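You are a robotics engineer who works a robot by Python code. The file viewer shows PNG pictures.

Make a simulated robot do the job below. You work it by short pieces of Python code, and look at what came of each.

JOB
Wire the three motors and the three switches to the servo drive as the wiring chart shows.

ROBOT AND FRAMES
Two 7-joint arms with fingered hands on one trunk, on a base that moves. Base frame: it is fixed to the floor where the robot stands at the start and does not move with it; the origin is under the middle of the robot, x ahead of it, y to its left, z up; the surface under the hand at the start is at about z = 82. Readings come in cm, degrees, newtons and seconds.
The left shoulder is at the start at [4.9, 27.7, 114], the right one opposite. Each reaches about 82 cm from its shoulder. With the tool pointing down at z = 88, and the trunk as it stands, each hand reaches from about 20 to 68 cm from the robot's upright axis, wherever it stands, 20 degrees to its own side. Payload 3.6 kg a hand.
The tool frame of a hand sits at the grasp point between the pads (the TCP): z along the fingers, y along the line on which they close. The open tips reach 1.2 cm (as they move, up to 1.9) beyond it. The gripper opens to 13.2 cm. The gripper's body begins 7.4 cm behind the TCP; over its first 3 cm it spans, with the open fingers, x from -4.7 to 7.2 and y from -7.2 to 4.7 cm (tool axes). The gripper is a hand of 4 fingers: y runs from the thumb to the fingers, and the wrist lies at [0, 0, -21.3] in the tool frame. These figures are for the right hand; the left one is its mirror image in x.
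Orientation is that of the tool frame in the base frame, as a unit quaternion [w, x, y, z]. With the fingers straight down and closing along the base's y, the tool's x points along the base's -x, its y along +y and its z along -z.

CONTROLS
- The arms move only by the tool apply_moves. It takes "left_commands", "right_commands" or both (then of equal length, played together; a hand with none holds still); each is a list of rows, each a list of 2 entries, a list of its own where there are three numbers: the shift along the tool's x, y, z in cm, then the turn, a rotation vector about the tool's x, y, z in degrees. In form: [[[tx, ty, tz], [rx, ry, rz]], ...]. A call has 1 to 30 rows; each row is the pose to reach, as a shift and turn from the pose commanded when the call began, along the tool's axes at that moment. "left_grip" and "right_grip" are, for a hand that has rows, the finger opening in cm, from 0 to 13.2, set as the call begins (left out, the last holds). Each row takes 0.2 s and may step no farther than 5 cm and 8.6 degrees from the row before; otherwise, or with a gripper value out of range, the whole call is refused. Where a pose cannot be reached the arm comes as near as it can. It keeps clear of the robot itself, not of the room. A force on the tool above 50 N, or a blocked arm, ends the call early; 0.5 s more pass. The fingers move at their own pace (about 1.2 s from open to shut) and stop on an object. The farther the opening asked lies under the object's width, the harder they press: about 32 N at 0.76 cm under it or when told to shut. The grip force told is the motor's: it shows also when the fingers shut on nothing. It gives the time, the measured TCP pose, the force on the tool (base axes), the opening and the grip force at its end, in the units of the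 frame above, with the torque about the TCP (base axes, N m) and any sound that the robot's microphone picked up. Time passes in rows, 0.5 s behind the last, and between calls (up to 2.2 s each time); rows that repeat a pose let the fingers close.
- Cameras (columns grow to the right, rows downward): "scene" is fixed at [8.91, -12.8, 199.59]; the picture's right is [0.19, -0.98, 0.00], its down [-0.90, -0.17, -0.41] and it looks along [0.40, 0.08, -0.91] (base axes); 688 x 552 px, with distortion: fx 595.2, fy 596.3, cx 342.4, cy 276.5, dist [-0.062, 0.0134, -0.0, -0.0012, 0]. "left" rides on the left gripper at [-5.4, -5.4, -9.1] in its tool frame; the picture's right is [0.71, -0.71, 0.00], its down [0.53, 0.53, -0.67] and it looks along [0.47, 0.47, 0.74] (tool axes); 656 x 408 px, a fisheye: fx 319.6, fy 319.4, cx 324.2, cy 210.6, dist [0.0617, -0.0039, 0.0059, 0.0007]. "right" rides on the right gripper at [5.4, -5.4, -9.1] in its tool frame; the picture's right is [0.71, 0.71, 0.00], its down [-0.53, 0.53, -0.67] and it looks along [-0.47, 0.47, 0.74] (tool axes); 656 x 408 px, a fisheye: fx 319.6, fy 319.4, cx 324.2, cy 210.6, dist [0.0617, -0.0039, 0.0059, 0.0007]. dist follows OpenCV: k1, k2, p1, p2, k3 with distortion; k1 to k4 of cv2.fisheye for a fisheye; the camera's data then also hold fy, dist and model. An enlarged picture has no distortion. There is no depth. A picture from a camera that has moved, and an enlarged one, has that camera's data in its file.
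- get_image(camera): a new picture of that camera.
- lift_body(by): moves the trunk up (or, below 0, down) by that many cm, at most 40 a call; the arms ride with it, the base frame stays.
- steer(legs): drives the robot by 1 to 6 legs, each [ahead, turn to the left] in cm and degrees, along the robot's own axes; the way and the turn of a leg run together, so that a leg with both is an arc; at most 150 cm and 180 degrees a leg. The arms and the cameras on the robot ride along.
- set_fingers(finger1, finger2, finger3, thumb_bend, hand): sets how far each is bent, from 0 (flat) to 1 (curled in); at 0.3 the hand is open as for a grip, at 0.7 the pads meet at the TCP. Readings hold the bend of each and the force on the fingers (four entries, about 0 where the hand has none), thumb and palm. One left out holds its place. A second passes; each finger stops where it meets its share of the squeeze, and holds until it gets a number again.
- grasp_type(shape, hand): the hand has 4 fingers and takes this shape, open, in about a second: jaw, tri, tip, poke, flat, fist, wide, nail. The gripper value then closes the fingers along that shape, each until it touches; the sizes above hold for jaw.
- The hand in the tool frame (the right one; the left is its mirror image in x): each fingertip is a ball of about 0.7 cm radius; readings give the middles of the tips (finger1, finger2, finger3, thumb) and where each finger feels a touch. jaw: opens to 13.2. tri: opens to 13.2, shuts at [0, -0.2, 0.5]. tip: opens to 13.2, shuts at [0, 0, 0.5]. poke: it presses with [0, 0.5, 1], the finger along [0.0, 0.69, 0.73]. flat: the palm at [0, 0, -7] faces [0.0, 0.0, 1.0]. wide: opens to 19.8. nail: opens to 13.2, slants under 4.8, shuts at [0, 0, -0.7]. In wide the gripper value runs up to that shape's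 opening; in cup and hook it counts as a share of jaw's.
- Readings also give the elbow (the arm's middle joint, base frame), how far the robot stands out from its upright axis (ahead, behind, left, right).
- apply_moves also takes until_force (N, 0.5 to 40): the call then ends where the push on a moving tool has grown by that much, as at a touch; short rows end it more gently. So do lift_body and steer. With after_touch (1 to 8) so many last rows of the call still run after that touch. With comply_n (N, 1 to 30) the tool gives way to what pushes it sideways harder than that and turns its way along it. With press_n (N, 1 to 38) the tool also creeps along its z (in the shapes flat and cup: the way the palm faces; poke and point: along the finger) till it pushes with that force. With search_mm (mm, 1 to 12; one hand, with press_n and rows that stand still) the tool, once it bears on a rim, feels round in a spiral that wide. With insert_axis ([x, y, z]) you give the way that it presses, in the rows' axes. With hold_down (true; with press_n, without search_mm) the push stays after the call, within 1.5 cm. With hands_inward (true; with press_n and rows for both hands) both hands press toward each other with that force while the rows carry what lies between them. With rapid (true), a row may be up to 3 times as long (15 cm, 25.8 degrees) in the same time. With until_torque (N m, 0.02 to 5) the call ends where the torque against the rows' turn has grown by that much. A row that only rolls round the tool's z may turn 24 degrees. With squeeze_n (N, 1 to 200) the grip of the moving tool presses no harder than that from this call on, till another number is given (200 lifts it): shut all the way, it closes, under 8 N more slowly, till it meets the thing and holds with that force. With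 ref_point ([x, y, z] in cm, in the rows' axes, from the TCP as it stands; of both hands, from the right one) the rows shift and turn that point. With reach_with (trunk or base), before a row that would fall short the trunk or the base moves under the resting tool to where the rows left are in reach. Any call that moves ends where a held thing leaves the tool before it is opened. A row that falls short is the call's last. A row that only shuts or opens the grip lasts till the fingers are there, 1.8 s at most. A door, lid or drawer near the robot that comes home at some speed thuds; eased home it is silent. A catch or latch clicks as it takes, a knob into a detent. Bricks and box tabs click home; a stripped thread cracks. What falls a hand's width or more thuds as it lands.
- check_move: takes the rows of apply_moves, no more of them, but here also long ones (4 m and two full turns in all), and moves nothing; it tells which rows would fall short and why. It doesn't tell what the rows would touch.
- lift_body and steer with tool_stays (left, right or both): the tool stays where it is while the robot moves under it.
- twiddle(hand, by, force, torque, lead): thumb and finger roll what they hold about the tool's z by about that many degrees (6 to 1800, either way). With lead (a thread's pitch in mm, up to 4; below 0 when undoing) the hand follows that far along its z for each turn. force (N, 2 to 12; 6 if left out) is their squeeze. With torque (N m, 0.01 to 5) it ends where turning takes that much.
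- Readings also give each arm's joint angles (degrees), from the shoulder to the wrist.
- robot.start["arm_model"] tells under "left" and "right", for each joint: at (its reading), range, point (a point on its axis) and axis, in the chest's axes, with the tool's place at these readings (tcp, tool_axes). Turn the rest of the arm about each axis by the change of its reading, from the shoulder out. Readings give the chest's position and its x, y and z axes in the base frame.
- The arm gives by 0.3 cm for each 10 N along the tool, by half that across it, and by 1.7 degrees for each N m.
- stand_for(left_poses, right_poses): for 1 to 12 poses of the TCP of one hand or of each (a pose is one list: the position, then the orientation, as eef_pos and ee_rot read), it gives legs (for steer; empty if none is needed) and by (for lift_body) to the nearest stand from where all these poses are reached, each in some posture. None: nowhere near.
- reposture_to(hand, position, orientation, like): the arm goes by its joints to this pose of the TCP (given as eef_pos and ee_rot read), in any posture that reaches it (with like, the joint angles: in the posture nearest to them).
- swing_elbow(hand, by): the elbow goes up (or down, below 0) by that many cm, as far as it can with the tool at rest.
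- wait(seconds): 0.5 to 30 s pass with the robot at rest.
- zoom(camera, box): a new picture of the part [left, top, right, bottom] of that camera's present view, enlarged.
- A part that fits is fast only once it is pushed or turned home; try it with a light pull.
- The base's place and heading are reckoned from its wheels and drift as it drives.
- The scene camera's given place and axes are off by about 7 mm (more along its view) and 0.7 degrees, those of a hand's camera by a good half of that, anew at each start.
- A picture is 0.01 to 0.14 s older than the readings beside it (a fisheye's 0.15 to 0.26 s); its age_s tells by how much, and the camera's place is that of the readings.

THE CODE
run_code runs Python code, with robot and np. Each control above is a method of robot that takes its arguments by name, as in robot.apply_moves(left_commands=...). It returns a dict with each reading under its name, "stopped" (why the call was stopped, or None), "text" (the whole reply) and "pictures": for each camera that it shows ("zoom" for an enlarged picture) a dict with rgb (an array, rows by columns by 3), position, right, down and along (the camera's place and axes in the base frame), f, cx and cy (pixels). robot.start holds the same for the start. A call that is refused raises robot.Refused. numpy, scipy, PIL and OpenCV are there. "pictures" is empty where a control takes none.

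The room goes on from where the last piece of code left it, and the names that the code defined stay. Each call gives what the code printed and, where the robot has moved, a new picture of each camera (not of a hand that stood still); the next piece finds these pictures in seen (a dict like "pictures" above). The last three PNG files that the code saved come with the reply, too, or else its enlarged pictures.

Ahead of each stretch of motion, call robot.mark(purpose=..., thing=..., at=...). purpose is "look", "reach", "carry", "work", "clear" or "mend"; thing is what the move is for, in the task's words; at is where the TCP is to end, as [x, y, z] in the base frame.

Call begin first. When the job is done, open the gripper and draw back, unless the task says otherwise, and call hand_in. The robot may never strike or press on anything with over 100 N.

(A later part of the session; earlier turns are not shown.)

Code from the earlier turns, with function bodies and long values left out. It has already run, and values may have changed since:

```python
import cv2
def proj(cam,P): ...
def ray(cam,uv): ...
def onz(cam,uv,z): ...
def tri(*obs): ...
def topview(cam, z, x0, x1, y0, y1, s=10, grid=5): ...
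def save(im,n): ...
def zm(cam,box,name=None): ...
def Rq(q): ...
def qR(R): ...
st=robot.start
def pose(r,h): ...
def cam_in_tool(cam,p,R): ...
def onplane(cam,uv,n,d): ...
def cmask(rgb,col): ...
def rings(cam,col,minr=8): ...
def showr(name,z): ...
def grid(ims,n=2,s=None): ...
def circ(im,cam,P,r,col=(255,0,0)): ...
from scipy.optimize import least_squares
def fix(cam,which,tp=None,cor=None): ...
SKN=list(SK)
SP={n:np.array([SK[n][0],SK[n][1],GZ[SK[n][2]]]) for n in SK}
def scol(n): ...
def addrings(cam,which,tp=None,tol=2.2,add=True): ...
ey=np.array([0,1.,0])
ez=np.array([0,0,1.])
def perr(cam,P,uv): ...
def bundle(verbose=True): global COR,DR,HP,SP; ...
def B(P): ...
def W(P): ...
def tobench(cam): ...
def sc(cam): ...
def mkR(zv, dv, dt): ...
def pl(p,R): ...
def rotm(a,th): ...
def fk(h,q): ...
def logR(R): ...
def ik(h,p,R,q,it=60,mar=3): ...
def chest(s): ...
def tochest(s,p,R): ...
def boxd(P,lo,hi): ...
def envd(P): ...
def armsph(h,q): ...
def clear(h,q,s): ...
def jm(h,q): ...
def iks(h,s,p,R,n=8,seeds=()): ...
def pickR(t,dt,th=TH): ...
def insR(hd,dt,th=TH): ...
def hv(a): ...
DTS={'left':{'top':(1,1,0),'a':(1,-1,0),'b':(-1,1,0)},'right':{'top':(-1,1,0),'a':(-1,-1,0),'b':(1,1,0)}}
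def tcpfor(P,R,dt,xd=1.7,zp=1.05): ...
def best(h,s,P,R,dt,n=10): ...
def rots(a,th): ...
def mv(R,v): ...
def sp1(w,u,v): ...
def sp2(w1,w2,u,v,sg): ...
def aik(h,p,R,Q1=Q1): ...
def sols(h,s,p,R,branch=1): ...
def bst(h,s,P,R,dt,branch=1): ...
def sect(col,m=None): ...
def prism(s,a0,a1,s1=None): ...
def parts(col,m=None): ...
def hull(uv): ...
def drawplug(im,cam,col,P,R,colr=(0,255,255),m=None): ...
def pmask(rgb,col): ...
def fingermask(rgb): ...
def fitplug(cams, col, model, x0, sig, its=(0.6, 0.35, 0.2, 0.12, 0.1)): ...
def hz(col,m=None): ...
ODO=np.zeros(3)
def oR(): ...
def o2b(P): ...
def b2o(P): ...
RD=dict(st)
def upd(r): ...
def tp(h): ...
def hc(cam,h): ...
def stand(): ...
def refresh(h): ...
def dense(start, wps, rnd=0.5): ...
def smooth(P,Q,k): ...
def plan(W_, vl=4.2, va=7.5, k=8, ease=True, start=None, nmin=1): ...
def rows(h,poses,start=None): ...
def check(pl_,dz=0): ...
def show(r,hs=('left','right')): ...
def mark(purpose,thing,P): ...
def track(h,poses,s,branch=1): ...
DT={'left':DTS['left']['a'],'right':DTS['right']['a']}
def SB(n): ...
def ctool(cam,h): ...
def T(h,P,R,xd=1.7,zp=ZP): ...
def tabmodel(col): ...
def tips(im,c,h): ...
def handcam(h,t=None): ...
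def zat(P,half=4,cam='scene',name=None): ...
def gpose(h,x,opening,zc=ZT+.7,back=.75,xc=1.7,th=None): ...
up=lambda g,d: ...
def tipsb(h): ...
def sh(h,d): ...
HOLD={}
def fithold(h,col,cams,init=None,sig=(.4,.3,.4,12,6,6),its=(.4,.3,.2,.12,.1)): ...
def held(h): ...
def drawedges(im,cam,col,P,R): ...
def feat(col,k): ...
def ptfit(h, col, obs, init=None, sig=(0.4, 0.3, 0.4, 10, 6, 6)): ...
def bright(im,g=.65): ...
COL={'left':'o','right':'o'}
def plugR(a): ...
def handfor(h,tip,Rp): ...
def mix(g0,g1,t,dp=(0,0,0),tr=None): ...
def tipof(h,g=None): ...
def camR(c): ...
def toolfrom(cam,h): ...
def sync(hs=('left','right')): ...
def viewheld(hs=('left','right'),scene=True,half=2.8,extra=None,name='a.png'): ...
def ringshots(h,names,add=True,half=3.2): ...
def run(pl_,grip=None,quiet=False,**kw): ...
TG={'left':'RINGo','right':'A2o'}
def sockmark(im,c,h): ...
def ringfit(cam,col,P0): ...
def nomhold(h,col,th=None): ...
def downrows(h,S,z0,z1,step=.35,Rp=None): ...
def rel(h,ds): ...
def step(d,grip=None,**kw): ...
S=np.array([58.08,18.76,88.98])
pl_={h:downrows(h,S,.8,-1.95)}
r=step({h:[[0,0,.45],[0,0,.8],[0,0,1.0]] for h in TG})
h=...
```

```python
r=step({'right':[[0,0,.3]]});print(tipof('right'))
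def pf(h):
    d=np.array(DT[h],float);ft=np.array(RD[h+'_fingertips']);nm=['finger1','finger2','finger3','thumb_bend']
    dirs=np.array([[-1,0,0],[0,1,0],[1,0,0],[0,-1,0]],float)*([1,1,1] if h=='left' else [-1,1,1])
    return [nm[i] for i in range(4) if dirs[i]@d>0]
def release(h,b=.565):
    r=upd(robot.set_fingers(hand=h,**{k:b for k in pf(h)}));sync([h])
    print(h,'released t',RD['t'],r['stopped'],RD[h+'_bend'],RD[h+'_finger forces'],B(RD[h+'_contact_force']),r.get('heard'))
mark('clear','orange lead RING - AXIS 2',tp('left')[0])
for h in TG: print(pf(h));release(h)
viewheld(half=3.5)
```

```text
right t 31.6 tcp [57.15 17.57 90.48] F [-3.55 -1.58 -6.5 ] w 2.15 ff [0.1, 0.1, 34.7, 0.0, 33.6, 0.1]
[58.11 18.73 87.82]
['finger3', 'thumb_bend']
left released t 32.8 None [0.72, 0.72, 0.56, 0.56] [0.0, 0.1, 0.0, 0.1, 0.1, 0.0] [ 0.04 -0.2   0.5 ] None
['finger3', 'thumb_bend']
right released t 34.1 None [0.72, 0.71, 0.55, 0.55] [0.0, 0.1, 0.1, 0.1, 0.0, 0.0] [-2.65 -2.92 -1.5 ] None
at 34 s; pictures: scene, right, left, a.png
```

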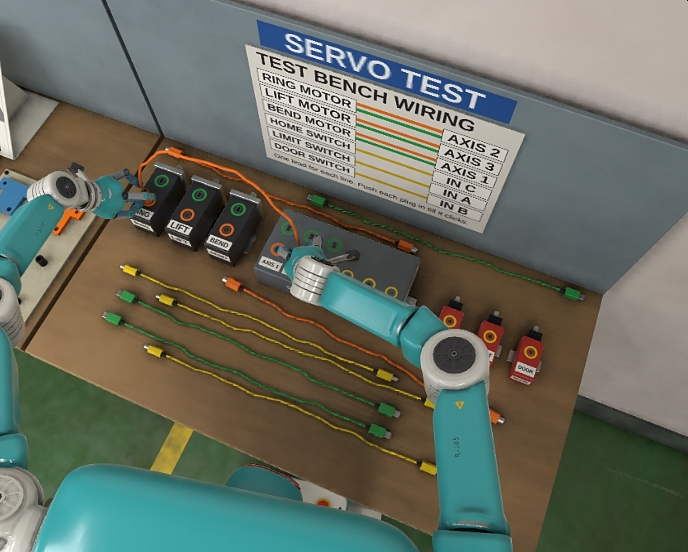

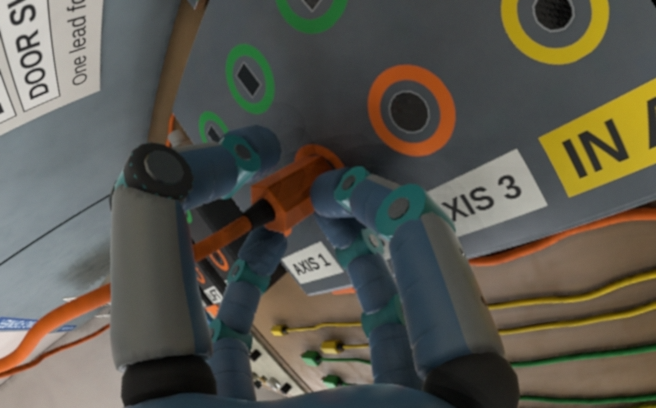

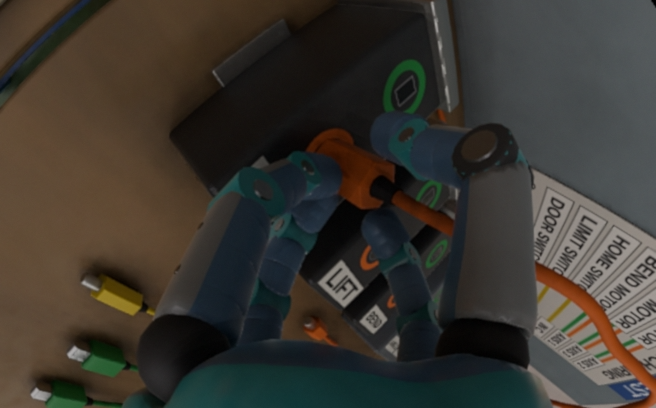

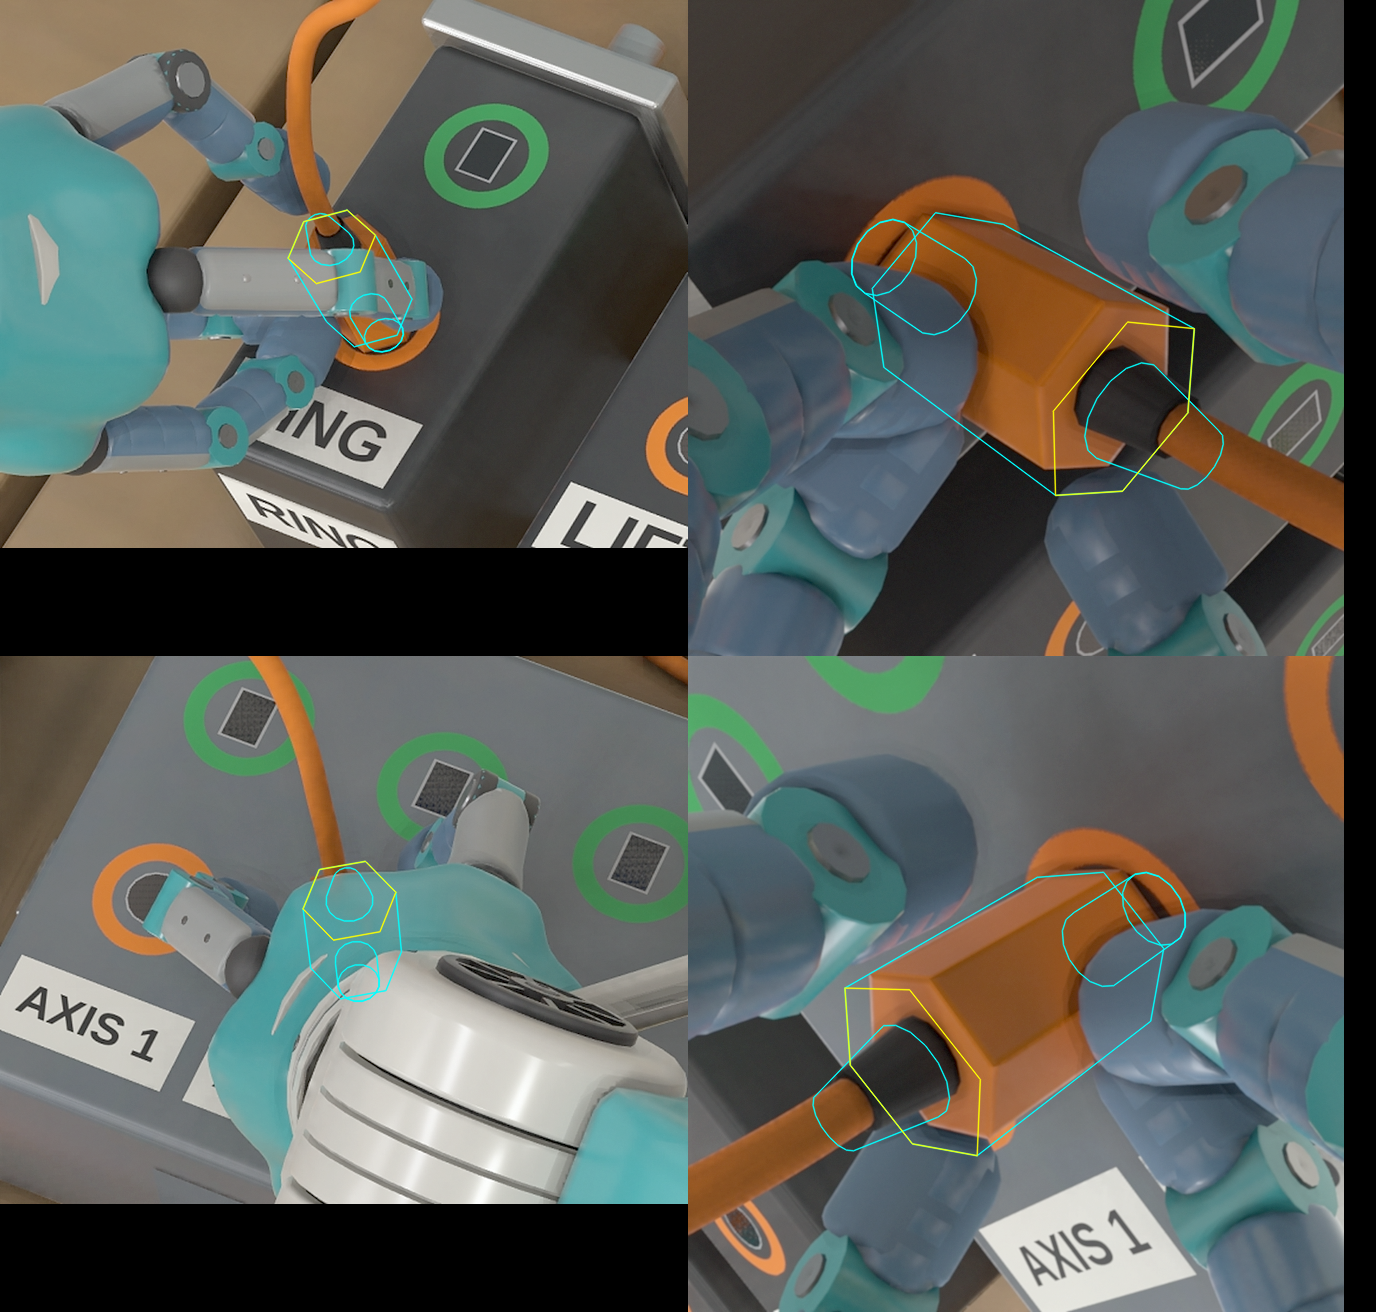

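```python
c=zat((72.3,.5,83),4);x,n,e,sd=fitplug([c],'o',tabmodel('o'),[72.3,.5,-90],np.array([1,1,10]));print(x,n,e);XFO=x
im=drawplug(c['rgb'].copy(),c,'o',*tabmodel('o')(x)[:2])
c=zat((75.6,-36.3,83),4);x,n,e,sd=fitplug([c],'g',tabmodel('g'),[75.6,-36.3,-90],np.array([1,1,10]));print(x,n,e);XFG=x
im2=drawplug(c['rgb'].copy(),c,'g',*tabmodel('g')(x)[:2])
c=zat((72,0,85),12);save(topview(c,82.25,62,82,-12,12,s=30,grid=2),'b.png');save(topview(c,89,62,82,-12,12,s=30,grid=2),'c.png')
save(grid([im,im2]),'a.png')
print(stand())
dt=DTS['right']['top']
for s in[(8.5,17,hd,l) for hd in(18,22,28) for l in(0,6,12)]:
    R=pickR(hv(-90),dt,np.radians(52));o,mg=sols('right',s,tcpfor((72.3,1.2,82.9),R,dt,2.1,.5),R)
    k=o[:,2]<0 if len(o) else []
    if len(o) and k.any():
        b=o[k][np.argmax(mg[k])];cp,cR=chest(s);print(s,int(mg[k].max()),b[:7].round(),'elbow',cp+cR@b[10:13],'wrist',cp+cR@b[13:16])
    else: print(s,None)
```

```text
[ 72.17   0.57 -91.8 ] 34 0.016821131347357878
[ 75.46 -36.16 -89.65] 34 0.014248745508326239
(np.float64(-0.10617616789579037), np.float64(0.1613276832132816), np.float64(12.1), 11.790000000000006)
(8.5, 17, 18, 0) 18 [  90.   21. -126.   39.  -81.   97.   94.] elbow [ 51.52   1.87 111.18] wrist [72.3  17.07 97.97]
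(8.5, 17, 18, 6) None
(8.5, 17, 18, 12) None
(8.5, 17, 22, 0) 19 [  92.   29. -126.   51.  -81.   96.  101.] elbow [ 53.91   0.92 113.41] wrist [72.3  17.07 97.97]
(8.5, 17, 22, 6) 21 [  82.   23. -124.   38.  -84.   93.   98.] elbow [ 52.8    2.38 113.5 ] wrist [72.3  17.07 97.97]
(8.5, 17, 22, 12) None
(8.5, 17, 28, 0) 19 [  92.   41. -125.   64.  -83.   95.  108.] elbow [ 56.87  -0.19 115.34] wrist [72.3  17.07 97.97]
(8.5, 17, 28, 6) 22 [  84.   35. -125.   55.  -84.   91.  107.] elbow [ 56.39   1.42 116.39] wrist [72.3  17.07 97.97]
(8.5, 17, 28, 12) 24 [  74.   28. -119.   40.  -90.   91.  103.] elbow [ 54.6    2.74 115.83] wrist [72.3  17.07 97.97]
at 34 s; pictures: b.png, c.png, a.png
```

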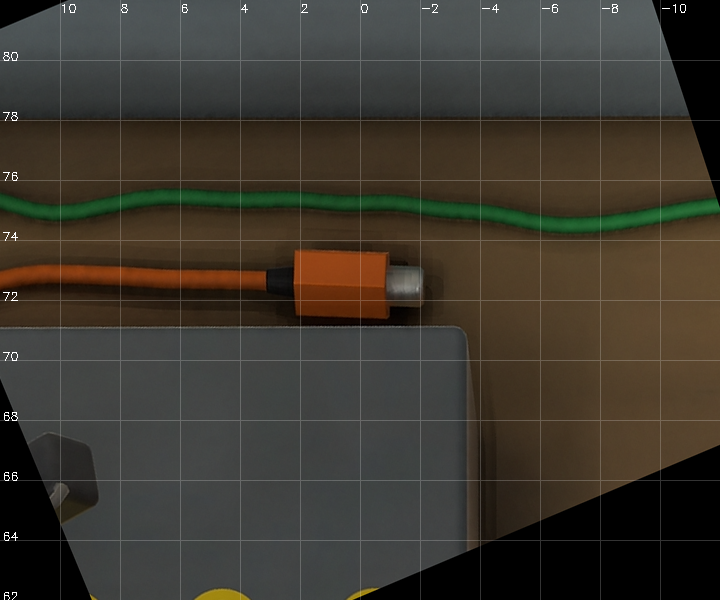

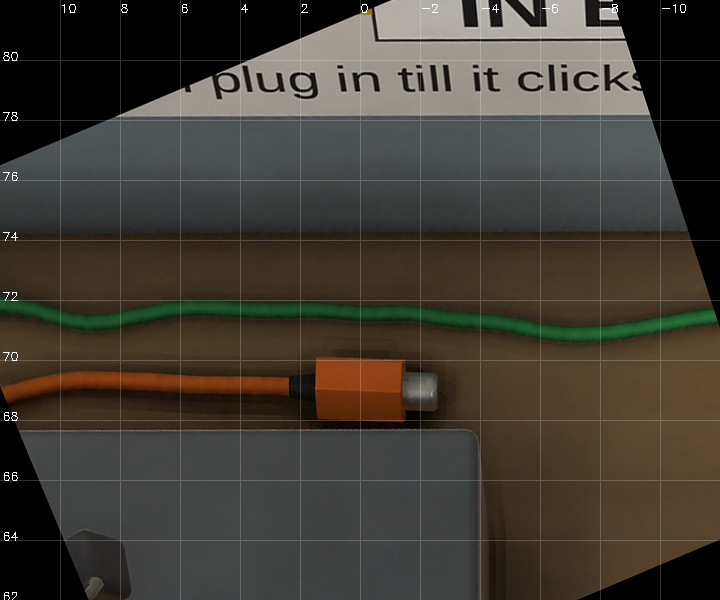

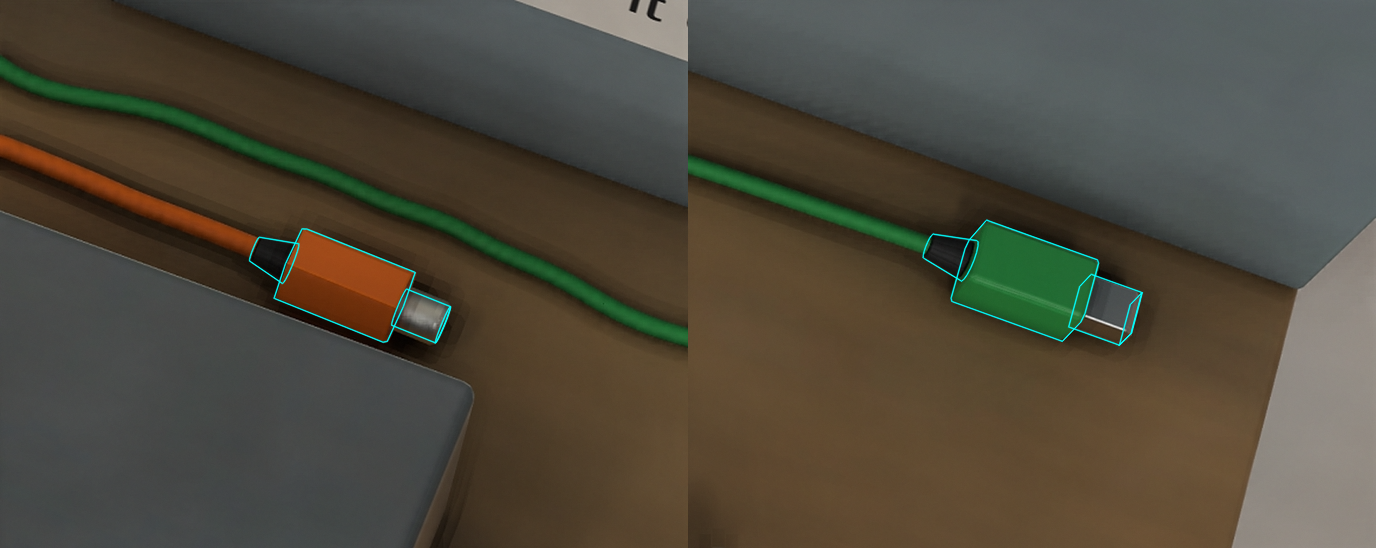

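```python
S1=(8.5,17,23,4)
def restand(g,sa,sb):
    # pose g as seen from stand sa -> same pose relative to the robot at stand sb
    Rr=rotm(ez,np.radians(sb[2]-sa[2]));return (np.array([sb[0],sb[1],sb[3]])+Rr@(g[0]-[sa[0],sa[1],sa[3]]),Rr@g[1])
def back(h,d): p,R=tp(h);return (p-R[:,2]*d,R)
DT['right']=DTS['right']['top']
s0=stand()
gR1=T('right',(58,-8,100),pickR(hv(-90),DT['right'],np.radians(30)))
gR0=restand(gR1,S1,s0)
gL1=T('left',(28,52,100),pickR(hv(80),DT['left'],np.radians(25)));gL0=restand(gL1,S1,s0)
print(gR0[0],gL0[0])
pl_=plan({'left':[back('left',7),gL0],'right':[back('right',7),gR0]},k=12)
for h in DT: print(track(h,pl_[h],s0))
c=check(pl_);print(c,len(pl_['left']))
if c.startswith('every'):
    mark('clear','orange lead RING - AXIS 2',gL0[0]);r=run(pl_)
```

```text
[ 43.54 -34.95 109.07] [ 26.13  32.08 108.96]
[44, 54, 63, 70, 63, 56, 49, 43, 37, 31, 26, 21, 16, 12, 8, 4, 2, 1]
[38, 41, 42, 44, 45, 40, 36, 33, 30, 28, 26, 24, 23, 22, 22, 23, 23, 23]
every row is in reach 18
left t 38.2 tcp [ 25.99  32.18 108.87] F [-0.1  -0.02  0.3 ] w 1.47 ff [0.1, 0.0, 0.0, 0.1, 0.0, 0.0] q [111, 63, -101, 142, -91, 87, 19] err [-0.14  0.09 -0.09] [ 0.29 -0.04 -0.05]
right t 38.2 tcp [ 43.38 -34.99 108.83] F [ 0.01  0.92 -0.3 ] w 1.48 ff [0.0, 0.0, 0.1, 0.0, 0.0, 0.0] q [86, 83, -85, 119, -88, 107, 120] err [-0.16 -0.04 -0.25] [ 0.18  0.02 -0.02]
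at 38 s; pictures: scene, right, left
```

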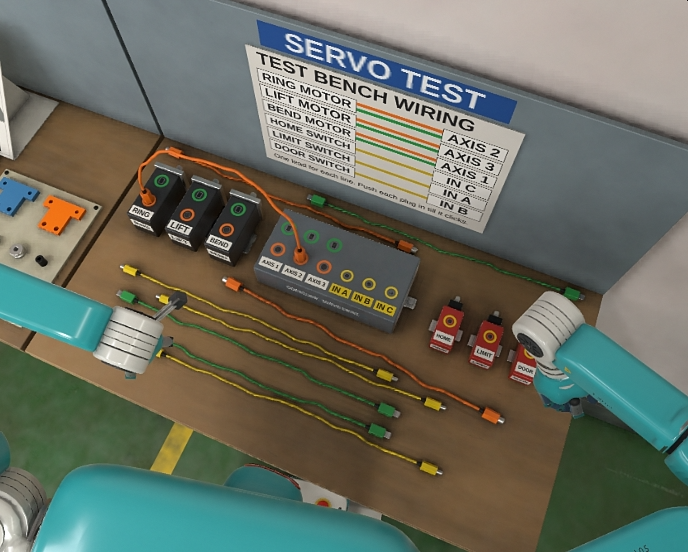

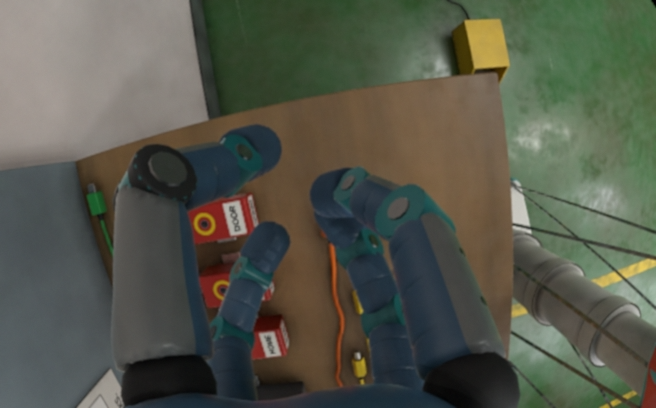

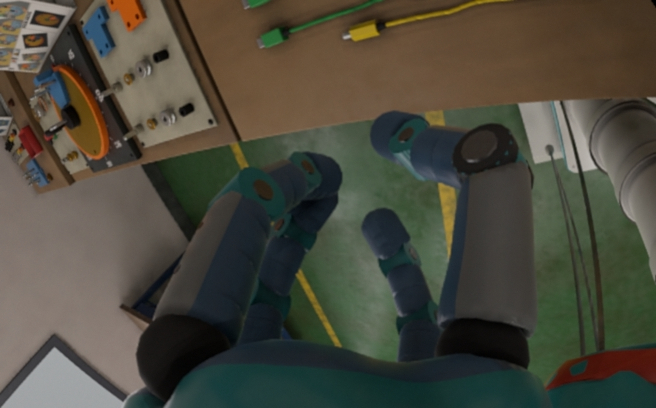

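```python
cr=hc(zm('right',[480,150,656,408]),'right');cl=hc(zm('left',[480,60,656,380]),'left')
for c in(cr,cl):
    im=bright(c['rgb']).copy();t=np.linspace(0,2*np.pi,60)
    for z,r_ in((80,7),(60,7),(25,25),(0,25)):
        cv2.polylines(im,[np.round(proj(c,np.c_[r_*np.cos(t),r_*np.sin(t),z+0*t])).astype(np.int32)],True,(255,0,255),1,cv2.LINE_AA)
    c['ov']=im
save(grid([cr['ov'],cl['ov']]),'a.png')
print(RD['stands out'])
```

```text
[44.9, 25.1, 51.9, 61.5]
at 38 s; pictures: a.png
```

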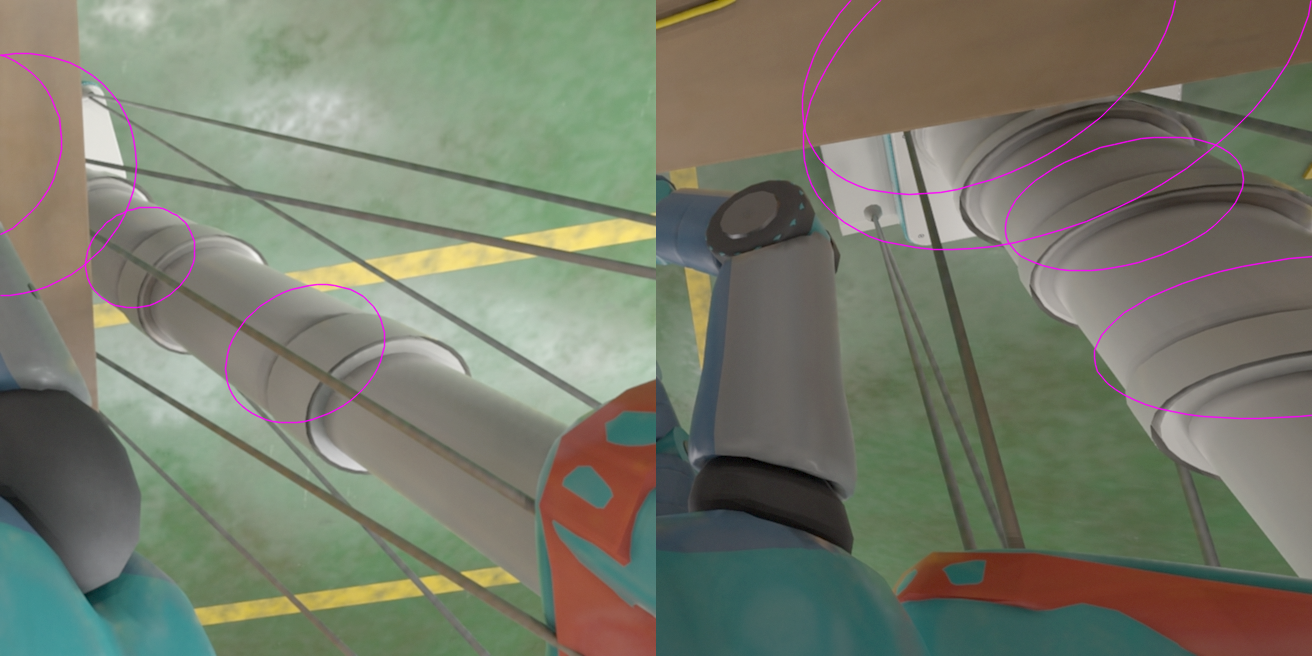

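```python
def lplane(c,a,b):
    d=ray(c,[a,b]);n=np.cross(d[0],d[1]);n/=np.linalg.norm(n);return n,n@c['position']
LLs={'A':((252,135),(359,548)),'B':((219,218),(310,545)),'C':((222,218),(348,543)),'D':((490,98),(656,135)),'E':((528,468),(554,562))}
RLs={'1':((100,96),(656,219)),'2':((100,100),(595,402)),'3':((88,162),(656,272)),'4':((90,232),(535,505)),'5':((97,355),(555,640)),'6':((100,412),(350,655)),'7':((245,400),(485,655))}
for a in LLs:
    for b in RLs:
        n1,d1=lplane(cl,*LLs[a]);n2,d2=lplane(cr,*RLs[b])
        o=[W(np.linalg.solve(np.array([n1,n2,ez]),[d1,d2,z]))[:2] for z in(20,80,104)]
        if max(np.linalg.norm(x) for x in o)<32: print(a,b,*o)
for z in(10,20,30): print(W(onz(cl,(217,212),z)),W(onz(cr,(95,92),z)))
c=zat((22,0,40),40);save(bright(c['rgb']),'a.png')
```

```text
A 4 [-6.5   9.31] [-8.9  13.19] [-9.86 14.74]
A 5 [18.5  11.04] [ 2.55 13.98] [-3.82 15.16]
A 6 [17.79 10.99] [11.75 14.62] [ 9.34 16.07]
A 7 [-9.33  9.12] [ 1.15 13.89] [ 5.35 15.8 ]
B 4 [-11.8   16.55] [-11.36  16.55] [-11.18  16.55]
B 5 [13.84 17.79] [ 0.39 17.12] [-4.99 16.85]
B 6 [14.88 17.84] [10.49 17.6 ] [ 8.73 17.51]
B 7 [-12.42  16.52] [-0.18 17.09] [ 4.71 17.31]
C 4 [-11.73  16.45] [-9.99 14.69] [-9.3  13.98]
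C 5 [12.8 19.3] [ 1.17 15.98] [-3.48 14.66]
C 6 [14.19 19.46] [10.7  17.09] [ 9.31 16.14]
C 7 [-12.36  16.38] [ 0.32 15.89] [ 5.39 15.69]
D 1 [ -9.2  -17.86] [ -3.09 -20.36] [ -0.65 -21.36]
D 2 [-12.39 -21.52] [  0.48 -16.26] [  5.63 -14.16]
D 3 [ 0.05 -7.24] [  0.29 -16.47] [  0.39 -20.17]
D 4 [ 3.07 -3.77] [ 7.1  -8.66] [  8.71 -10.62]
D 5 [17.38 12.66] [13.29 -1.55] [11.65 -7.24]
D 6 [17.18 12.43] [16.87  2.56] [16.75 -1.38]
D 7 [-1.68 -9.22] [ 9.44 -5.97] [13.89 -4.67]
E 2 [-19.43 -12.37] [-13.7    2.13] [-11.41   7.94]
E 4 [ 6.25 -8.12] [-2.2   4.04] [-5.58  8.9 ]
E 5 [29.12 -4.33] [8.23 5.77] [-0.12  9.81]
E 6 [24.62 -5.08] [15.04  6.89] [11.2  11.68]
E 7 [-1.59 -9.42] [4.78 5.19] [ 7.33 11.04]
[-20.45  16.2   10.  ] [-29.07  -4.99  10.  ]
[-15.17  16.44  20.  ] [-23.33  -8.65  20.  ]
[-9.89 16.69 30.  ] [-17.58 -12.3   30.  ]
at 38 s; pictures: a.png
```

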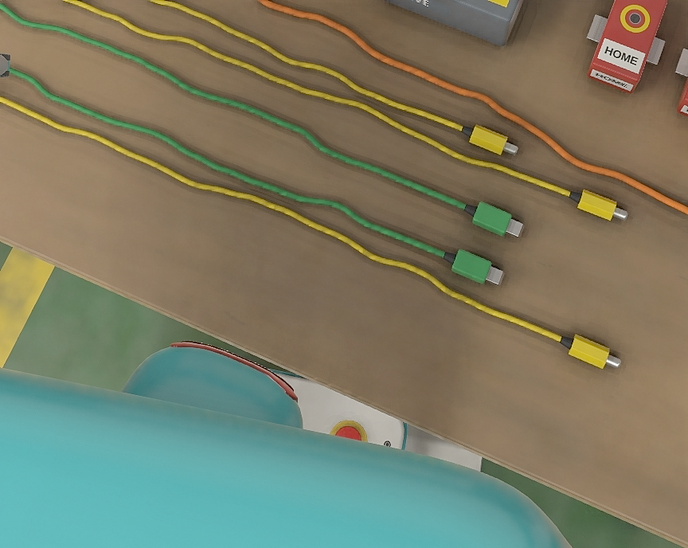

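```python
cs=sc(seen['scene'])
arc=[(147,196),(141,184),(139,172),(143,162),(152,154),(163,150),(178,152),(195,161),(215,169),(235,175),(252,186),(268,200),(284,213),(294,230),(299,245),(301,252)]
for lean in(-15,0,15):
    n=np.array([np.cos(np.radians(lean)),0,-np.sin(np.radians(lean))]);A=onplane(cs,arc,n,n@[58,0,93])
    print(lean,np.linalg.norm(np.diff(A,axis=0),axis=1).sum(),A[:,2].max(),A[::3])
dt=DTS['right']['top']
for s in[(1.3,13.5,hd,l) for hd in(36,42,48) for l in(0,6,12)]:
    R=rotm(ey,np.radians(-3))@pickR(hv(-94),dt,np.radians(50));o,mg=sols('right',s,tcpfor((72.3,1.2,82.9),R,dt,2.1,.5),R)
    k=o[:,2]<0 if len(o) else []
    if len(o) and k.any():
        b=o[k][np.argmax(mg[k])];cp,cR=chest(s);print(s,int(mg[k].max()),b[:7].round(),'elbow',cp+cR@b[10:13],'wrist',cp+cR@b[13:16])
    else: print(s,None)
```

```text
-15 110.87223000669921 134.1845134241639 [[ 59.61  57.12  86.99]
 [ 50.73  41.12 120.15]
 [ 46.96  28.48 134.18]
 [ 47.28  20.34 132.99]
 [ 50.47  15.86 121.09]
 [ 58.56  18.85  90.91]]
0 65.58305236120387 113.8796772538474 [[ 58.    54.85  90.76]
 [ 58.    50.69 105.43]
 [ 58.    40.59 113.88]
 [ 58.    29.53 113.09]
 [ 58.    20.91 105.95]
 [ 58.    18.5   92.2 ]]
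15 55.162071182133914 106.98485028422675 [[ 57.63  54.33  91.62]
 [ 60.16  53.53 101.06]
 [ 61.75  44.7  106.98]
 [ 61.6   32.61 106.42]
 [ 60.25  22.42 101.41]
 [ 57.87  18.42  92.51]]
(1.3, 13.5, 36, 0) 20 [  86.   42. -124.   45.  -80.   95.  100.] elbow [ 52.05   1.52 112.44] wrist [72.55 16.5  98.55]
(1.3, 13.5, 36, 6) 21 [  76.   34. -125.   29.  -79.   92.   96.] elbow [ 50.46   3.73 112.22] wrist [72.55 16.5  98.55]
(1.3, 13.5, 36, 12) None
(1.3, 13.5, 42, 0) 21 [  86.   55. -123.   59.  -83.   94.  107.] elbow [ 54.63   0.5  114.68] wrist [72.55 16.5  98.55]
(1.3, 13.5, 42, 6) 24 [  76.   49. -119.   49.  -85.   91.  106.] elbow [ 54.1    1.95 115.44] wrist [72.55 16.5  98.55]
(1.3, 13.5, 42, 12) 27 [  68.   39. -120.   30.  -82.   87.  100.] elbow [ 51.78   4.65 114.86] wrist [72.55 16.5  98.55]
(1.3, 13.5, 48, 0) 22 [  86.   66. -125.   69.  -84.   92.  112.] elbow [ 56.46   0.41 116.43] wrist [72.55 16.5  98.55]
(1.3, 13.5, 48, 6) 26 [  75.   61. -118.   60.  -86.   89.  112.] elbow [ 56.4    1.54 117.34] wrist [72.55 16.5  98.55]
(1.3, 13.5, 48, 12) 29 [  66.   53. -115.   47.  -87.   86.  109.] elbow [ 55.24   3.42 117.71] wrist [72.55 16.5  98.55]
at 38 s; pictures: none, as the robot has not moved
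```

```python
s0=stand();S1=(1.2,13.5,45,s0[3])
gR1=T('right',(50,-3,112),pickR(hv(-90),DT['right'],np.radians(30)));gR0=restand(gR1,S1,s0);print(gR0[0])
pl_=plan({'right':[gR0]});print(track('right',pl_['right'],s0));c=check(pl_);print(c)
gch=T('right',(72.3,1.2,82.9),rotm(ey,np.radians(-3))@pickR(hv(-94),DT['right'],np.radians(50)),2.1)
test=plan({'right':[gR0,restand(up(gch,17),S1,s0),restand(gch,S1,s0)]});print(check(test))
a=np.degrees(np.arctan2(S1[1]-s0[1],S1[0]-s0[0]));d=np.hypot(S1[1]-s0[1],S1[0]-s0[0]);legs=[[0,round(a-s0[2],1)],[round(d,1),0],[0,round(S1[2]-a,1)]];print(legs)
```

```text
[ 31.24 -41.23 113.28]
[21, 18, 19, 17, 13, 12]
every row is in reach
every row is in reach
[[0, np.float64(72.3)], [np.float64(13.4), 0], [0, np.float64(-39.4)]]
at 38 s; pictures: scene
```

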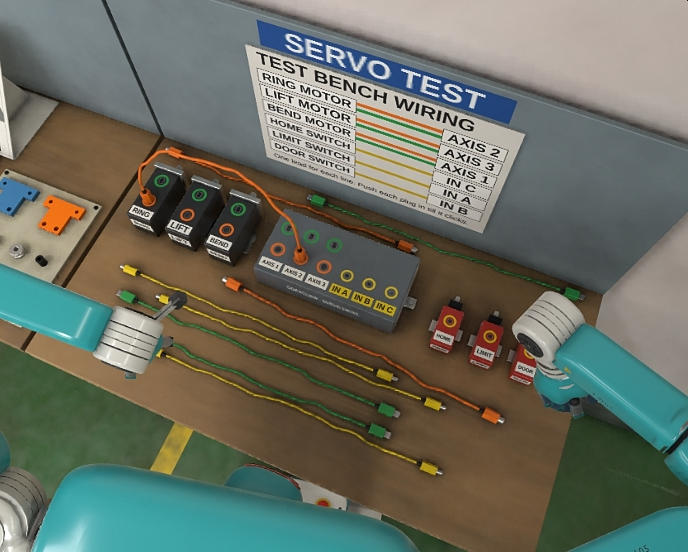

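```python
mark('reach','orange lead behind the drive',gR1[0])
r=run(pl_,grip={'right':4.6})
r=upd(robot.steer(legs=[[float(a),float(b)] for a,b in legs]));print(r['stopped'],r.get('heard'),RD['t']);sync();print(stand(),tp('right')[0],tp('left')[0])
```

```text
right t 40.0 tcp [ 31.22 -41.27 113.46] F [-0.06  0.29  0.8 ] w 4.65 ff [0.0, 0.0, 0.0, 0.0, 0.0, 0.0] q [86, 107, -81, 135, -74, 112, 135] err [-0.02 -0.05  0.18] [-0.12  0.3   0.13]
None None 46.5
(np.float64(1.3014735508082815), np.float64(12.0096280790267), np.float64(45.0), 11.810000000000002) [ 50.36  -5.21 113.5 ] [  6.01  53.37 108.89]
at 46 s; pictures: scene, right, left
```

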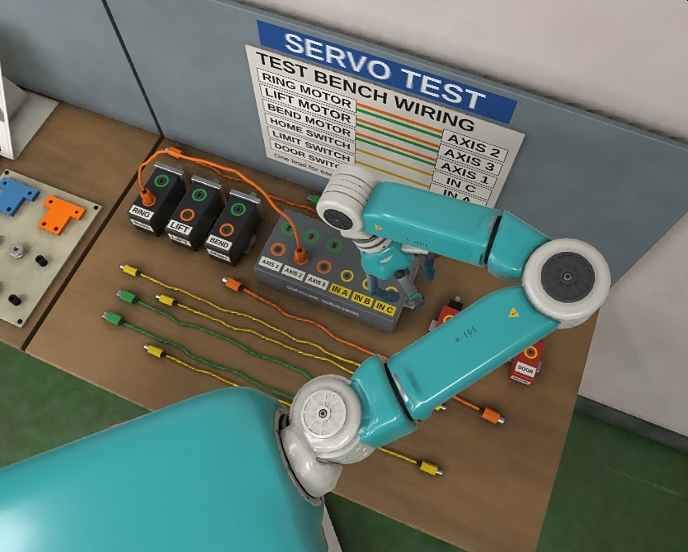

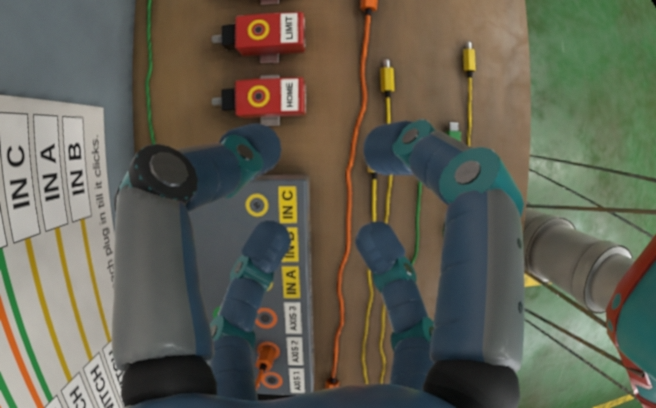

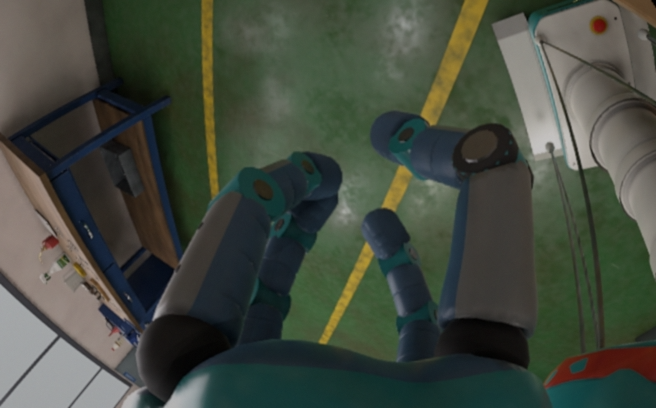

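```python
def sightings(hs,names=None):
    out=[]
    for h in hs:
        base=handcam(h)
        for n in names or SKN:
            v=SB(n)-base['position'];uv=proj(base,SB(n))[0]
            if v@base['along']<0 or not(12<uv[0]<644 and 12<uv[1]<396) or -v[2]/np.linalg.norm(v)<.4: continue
            c=zat(SB(n),3.2,h)
            cand=[onz(c,g['uv'],SB(n)[2]) for g in rings(c,scol(n))];cand=[P for P in cand if np.linalg.norm(P-SB(n))<2.2]
            if not cand: continue
            f=ringfit(c,scol(n),cand[0])
            if f and f[2]>60: out.append((h,n,f[0]));print(h,n,f[0]-SB(n),round(f[1],3),f[2])
    return out
def fixodo(obs,sth=.5):
    global ODO
    Po=np.array([b2o(P) for _,_,P in obs]);Q=np.array([SP[n] for _,n,_ in obs]);c0=np.r_[RD['robot x, y, heading'][:2],0];O0=ODO.copy()
    def f(x): return np.r_[((Po@rotm(ez,np.radians(x[2])).T)[:,:2]+x[:2]-Q[:,:2]).ravel()/.08,(x[2]-O0[2])/sth,(x[:2]-O0[:2])/2]
    s=least_squares(f,ODO);ODO=s.x;print('ODO',ODO,'res',(s.fun[:-3]*.08).round(2))
ob=sightings(['right']);fixodo(ob);print(stand())
c=zat(tp('right')[0]+[0,0,3],8);save(tips(c['rgb'].copy(),c,'right'),'a.png')
```

```text
right INC [-0.1   0.39  0.  ] 1.297 90
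right HOME [0.11 0.41 0.  ] 1.3 90
right LIMIT [0.24 0.43 0.  ] 1.299 90
ODO [ 0.12  0.26 -0.68] res [-0.05 -0.01  0.01 -0.    0.05  0.01]
(np.float64(1.5079471222007852), np.float64(12.277580796027658), np.float64(44.31856955624241), 11.810000000000002)
at 46 s; pictures: a.png
```

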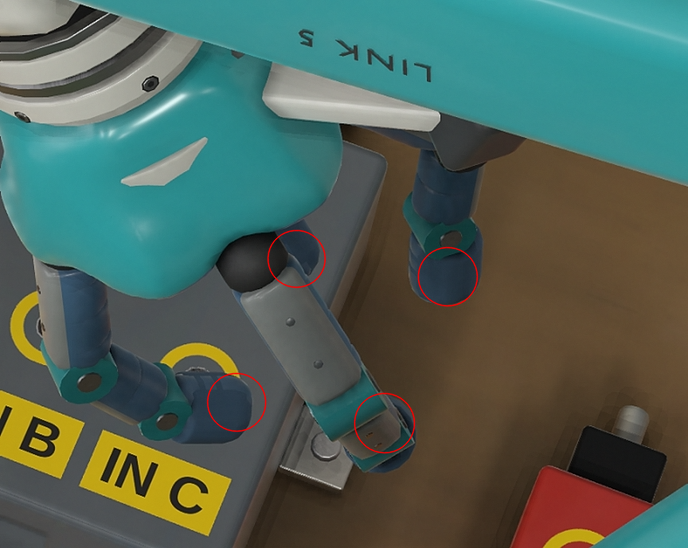

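```python
def chpose(x,az=-94,roll=-3,th=50,du=.2,zc=82.85,opening=4.6):
    t=hv(x[2]);R=rotm(ey,np.radians(roll))@pickR(hv(az),DT['right'],np.radians(th));xo=(opening/2+.66)*.7071
    return T('right',np.r_[x[:2],zc]-t*(.7+(xo-1.3)*np.cos(np.radians(th)))+[du,0,0],R,xo)
gch=chpose(XFO)
def armpts(h):
    q=np.array(RD[h+'_joint angles']);P,R,ps,ax=fk(h,q);Cx=oR()@np.array(RD['chest axes']).T;off=tp(h)[0]-Cx@P
    return ps@Cx.T+off,ax@Cx.T
def wallgap(h):
    ps,ax=armpts(h);a=abs(ax[5][0]);return 78.2-(ps[5][0]+3.7*a+3.5*np.sqrt(1-a*a)),ps[3],ps[5]
gh=(gch[0]+[-.8,0,8],gch[1])
pl_=plan({'right':[mix(tp('right'),gh,.8,(0,0,3),.9),gh]},vl=3.5,k=12);print(track('right',pl_['right'],stand()))
c=check(pl_);print(c)
if c.startswith('every'):
    mark('reach','orange lead behind the drive',gh[0]);r=run(pl_);print(wallgap('right'))
    ob=sightings(['right'])
    c2=zat((*XFO[:2],83),4,'right');x,n,e,sd=fitplug([c2],'o',tabmodel('o'),XFO,np.array([1,1,5]));print(x,n,e,sd,XFO)
    c1=zat((72,8,92),14)
    save(grid([tips(c1['rgb'].copy(),c1,'right'),tips(drawplug(bright(c2['rgb']),c2,'o',*tabmodel('o')(XFO)[:2]),c2,'right')]),'a.png')
```

```text
[16, 19, 16, 17, 18, 20, 20, 22, 25, 26, 28]
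every row is in reach
right t 49.1 tcp [71.31  0.84 92.68] F [0.27 0.16 0.4 ] w 4.65 ff [0.0, 0.1, 0.0, 0.1, 0.0, 0.0] q [70, 56, -102, 57, -97, 100, 111] err [-0.13  0.01 -0.09] [-0.38  0.16 -0.11]
(np.float64(1.4643016068706771), array([ 55.33,  -1.29, 121.39]), array([ 71.8 ,  17.15, 106.34]))
right INA [ 0.19 -0.3   0.  ] 1.254 91
right INB [ 0.13 -0.23  0.  ] 1.27 91
right INC [ 0.06 -0.2   0.  ] 1.265 91
right HOME [-0.05 -0.24  0.  ] 1.31 90
[ 72.15   0.26 -92.19] 36 0.028625284802173835 [0.01 0.01 0.66] [ 72.17   0.57 -91.8 ]
at 49 s; pictures: scene, right, a.png
```

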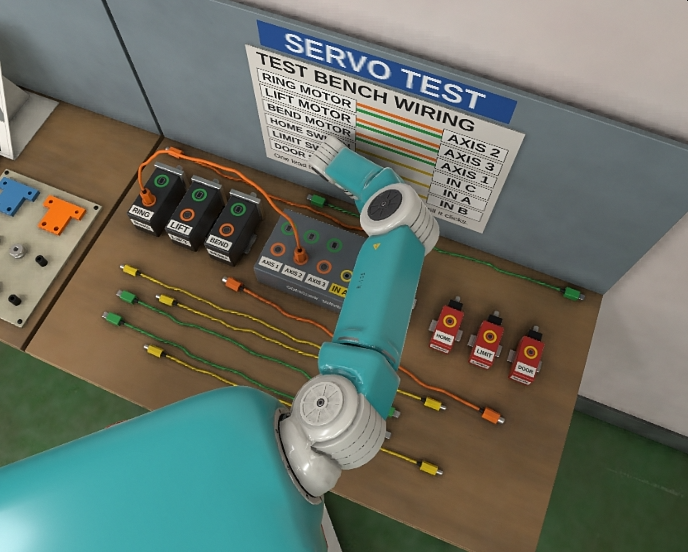

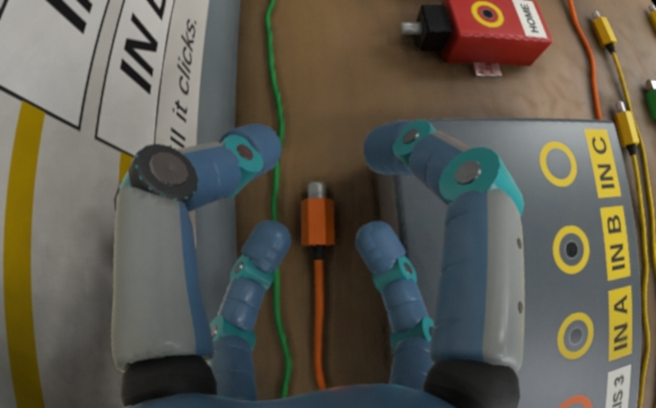

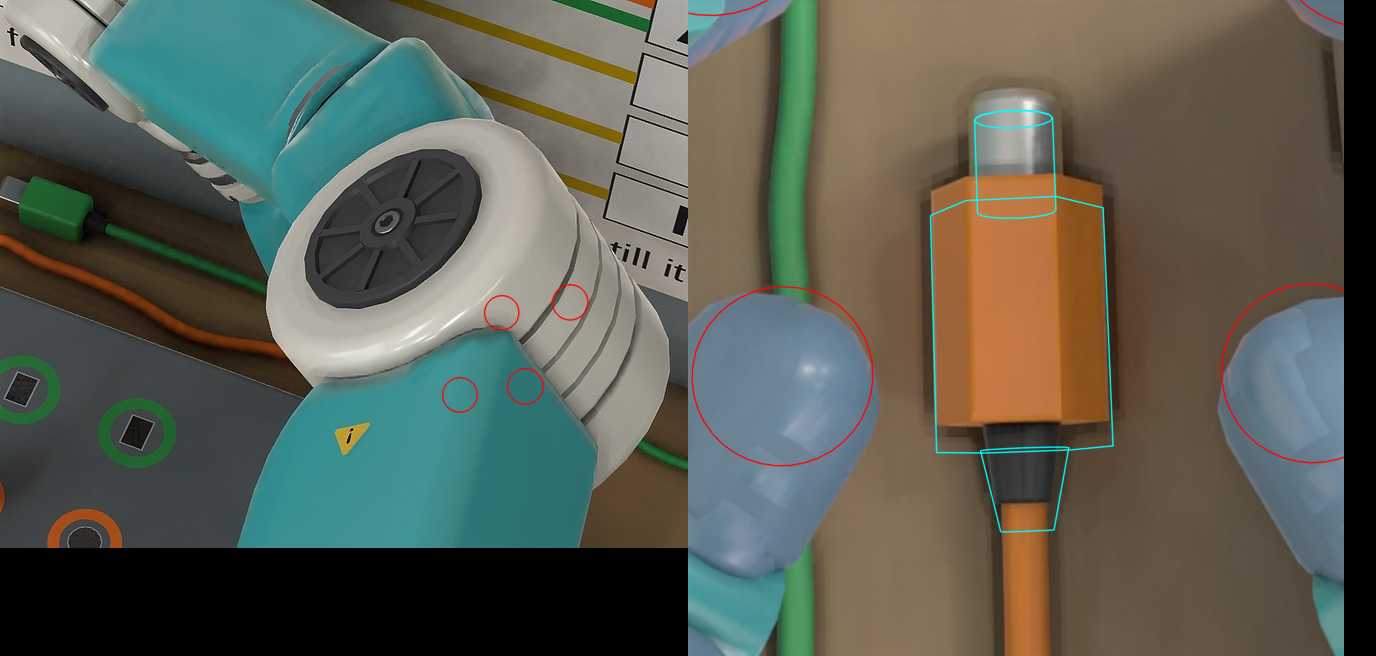

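```python
XFO=np.array([72.15,.28,-92.1]);gch=chpose(XFO,roll=-3.5,du=.15)
pl_=plan({'right':[up(gch,5.5),up(gch,-.25)]},vl=.55,k=6);print(len(pl_['right']))
mark('reach','orange lead behind the drive',gch[0])
r=run(pl_,until_force=4);print(wallgap('right'));print(tipsb('right'))
c2=zat((*XFO[:2],83),4,'right');x,n,e,sd=fitplug([c2],'o',tabmodel('o'),XFO,np.array([1,1,5]));print(x,n,e,sd,XFO)
save(grid([tips(drawplug(bright(c2['rgb']),c2,'o',*tabmodel('o')(XFO)[:2]),c2,'right')],1),'a.png')
```

```text
18
STOPPED stopped in row 18 (right hand): the force on the tool changed by as much as was asked; the commanded pose now lies on the row's line, as far along as the tool got
right_touch [[5.42, 0.58, -2.91], [-0.39, 3.39, 0.86], None, None]
right t 53.4 tcp [72.3   0.52 84.69] F [1.44 0.92 2.4 ] w 4.59 ff [1.5, 1.1, 0.0, 0.1, 0.0, 0.1] q [62, 43, -102, 35, -98, 92, 103] err [ 0.15 -0.01  0.18] [0.2  0.16 0.14]
(np.float64(0.5596389936631994), array([ 53.01,   2.45, 114.4 ]), array([72.58, 16.69, 98.54]))
[[70.08 -1.14 85.79]
 [70.42  1.59 82.7 ]
 [74.55  1.35 82.96]
 [74.22 -1.38 86.12]]
[ 72.17   0.39 -92.42] 36 0.03763048231056723 [0.01 0.02 0.85] [ 72.15   0.28 -92.1 ]
at 53 s; pictures: scene, right, a.png
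```

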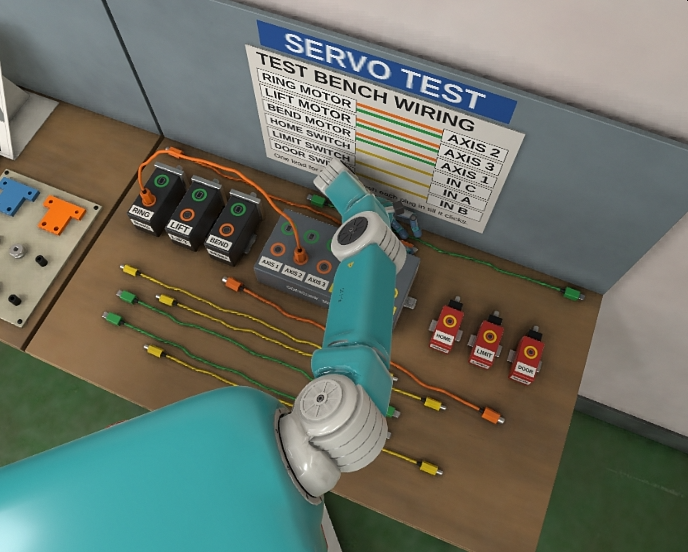

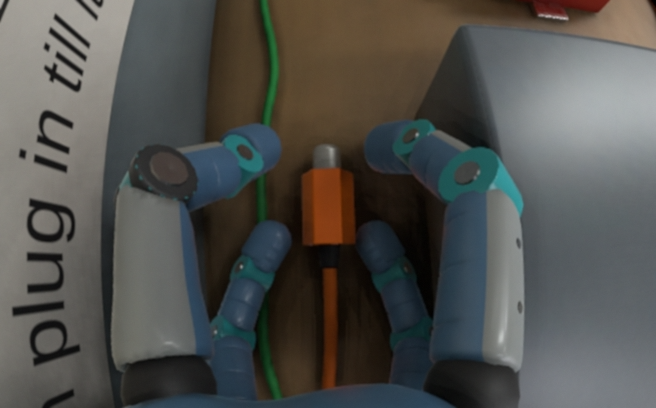

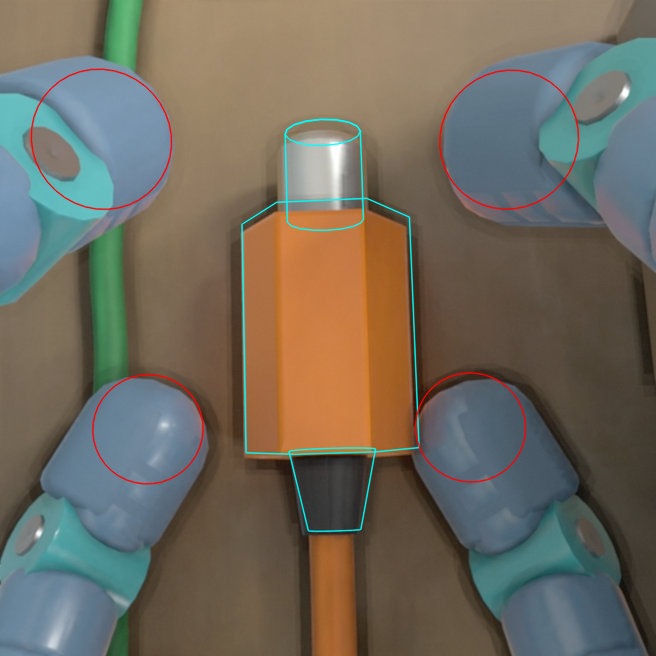

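```python
def shut(hs,sink=.15,n=8):
    r=step({h:[[0,0,-sink]]*n for h in hs},grip={h:0 for h in hs})
    for k in range(3):
        if all(sorted(RD[h+'_finger forces'])[-2]>15 for h in hs): break
        r=upd(robot.wait(seconds=.6));sync(hs);print('waited',[RD[h+'_finger forces'] for h in hs])
    for h in hs: print(h,RD[h+'_fingertips'],RD.get(h+'_touch'))
shut(['right'])
COL['right']='o';HOLD['right']=nomhold('right','o',np.radians(50));viewheld(['right'],scene=False)
```

```text
left_mean force [-0.01, -0.08, -0.16]
right_mean force [0.14, 0.2, 0.62]
right t 55.5 tcp [72.26  0.71 84.65] F [-0.25 -0.26  0.8 ] w 0.4 ff [0.1, 0.8, 0.5, 0.1, 0.0, 0.1]
waited [[0.0, 3.7, 3.8, 0.0, 0.1, 0.0]]
waited [[0.1, 4.0, 3.9, 0.1, 0.0, 0.0]]
waited [[0.0, 4.0, 3.8, 0.0, 0.1, 0.0]]
right [[0.55, -0.02, 0.92], [0.01, 1.85, 0.36], [-2.17, 0.03, 0.41], [-0.02, -0.6, 0.64]] [None, [-0.39, 1.62, 0.63], [-1.84, 0.4, 0.57], None]
at 57 s; pictures: scene, right, a.png
```

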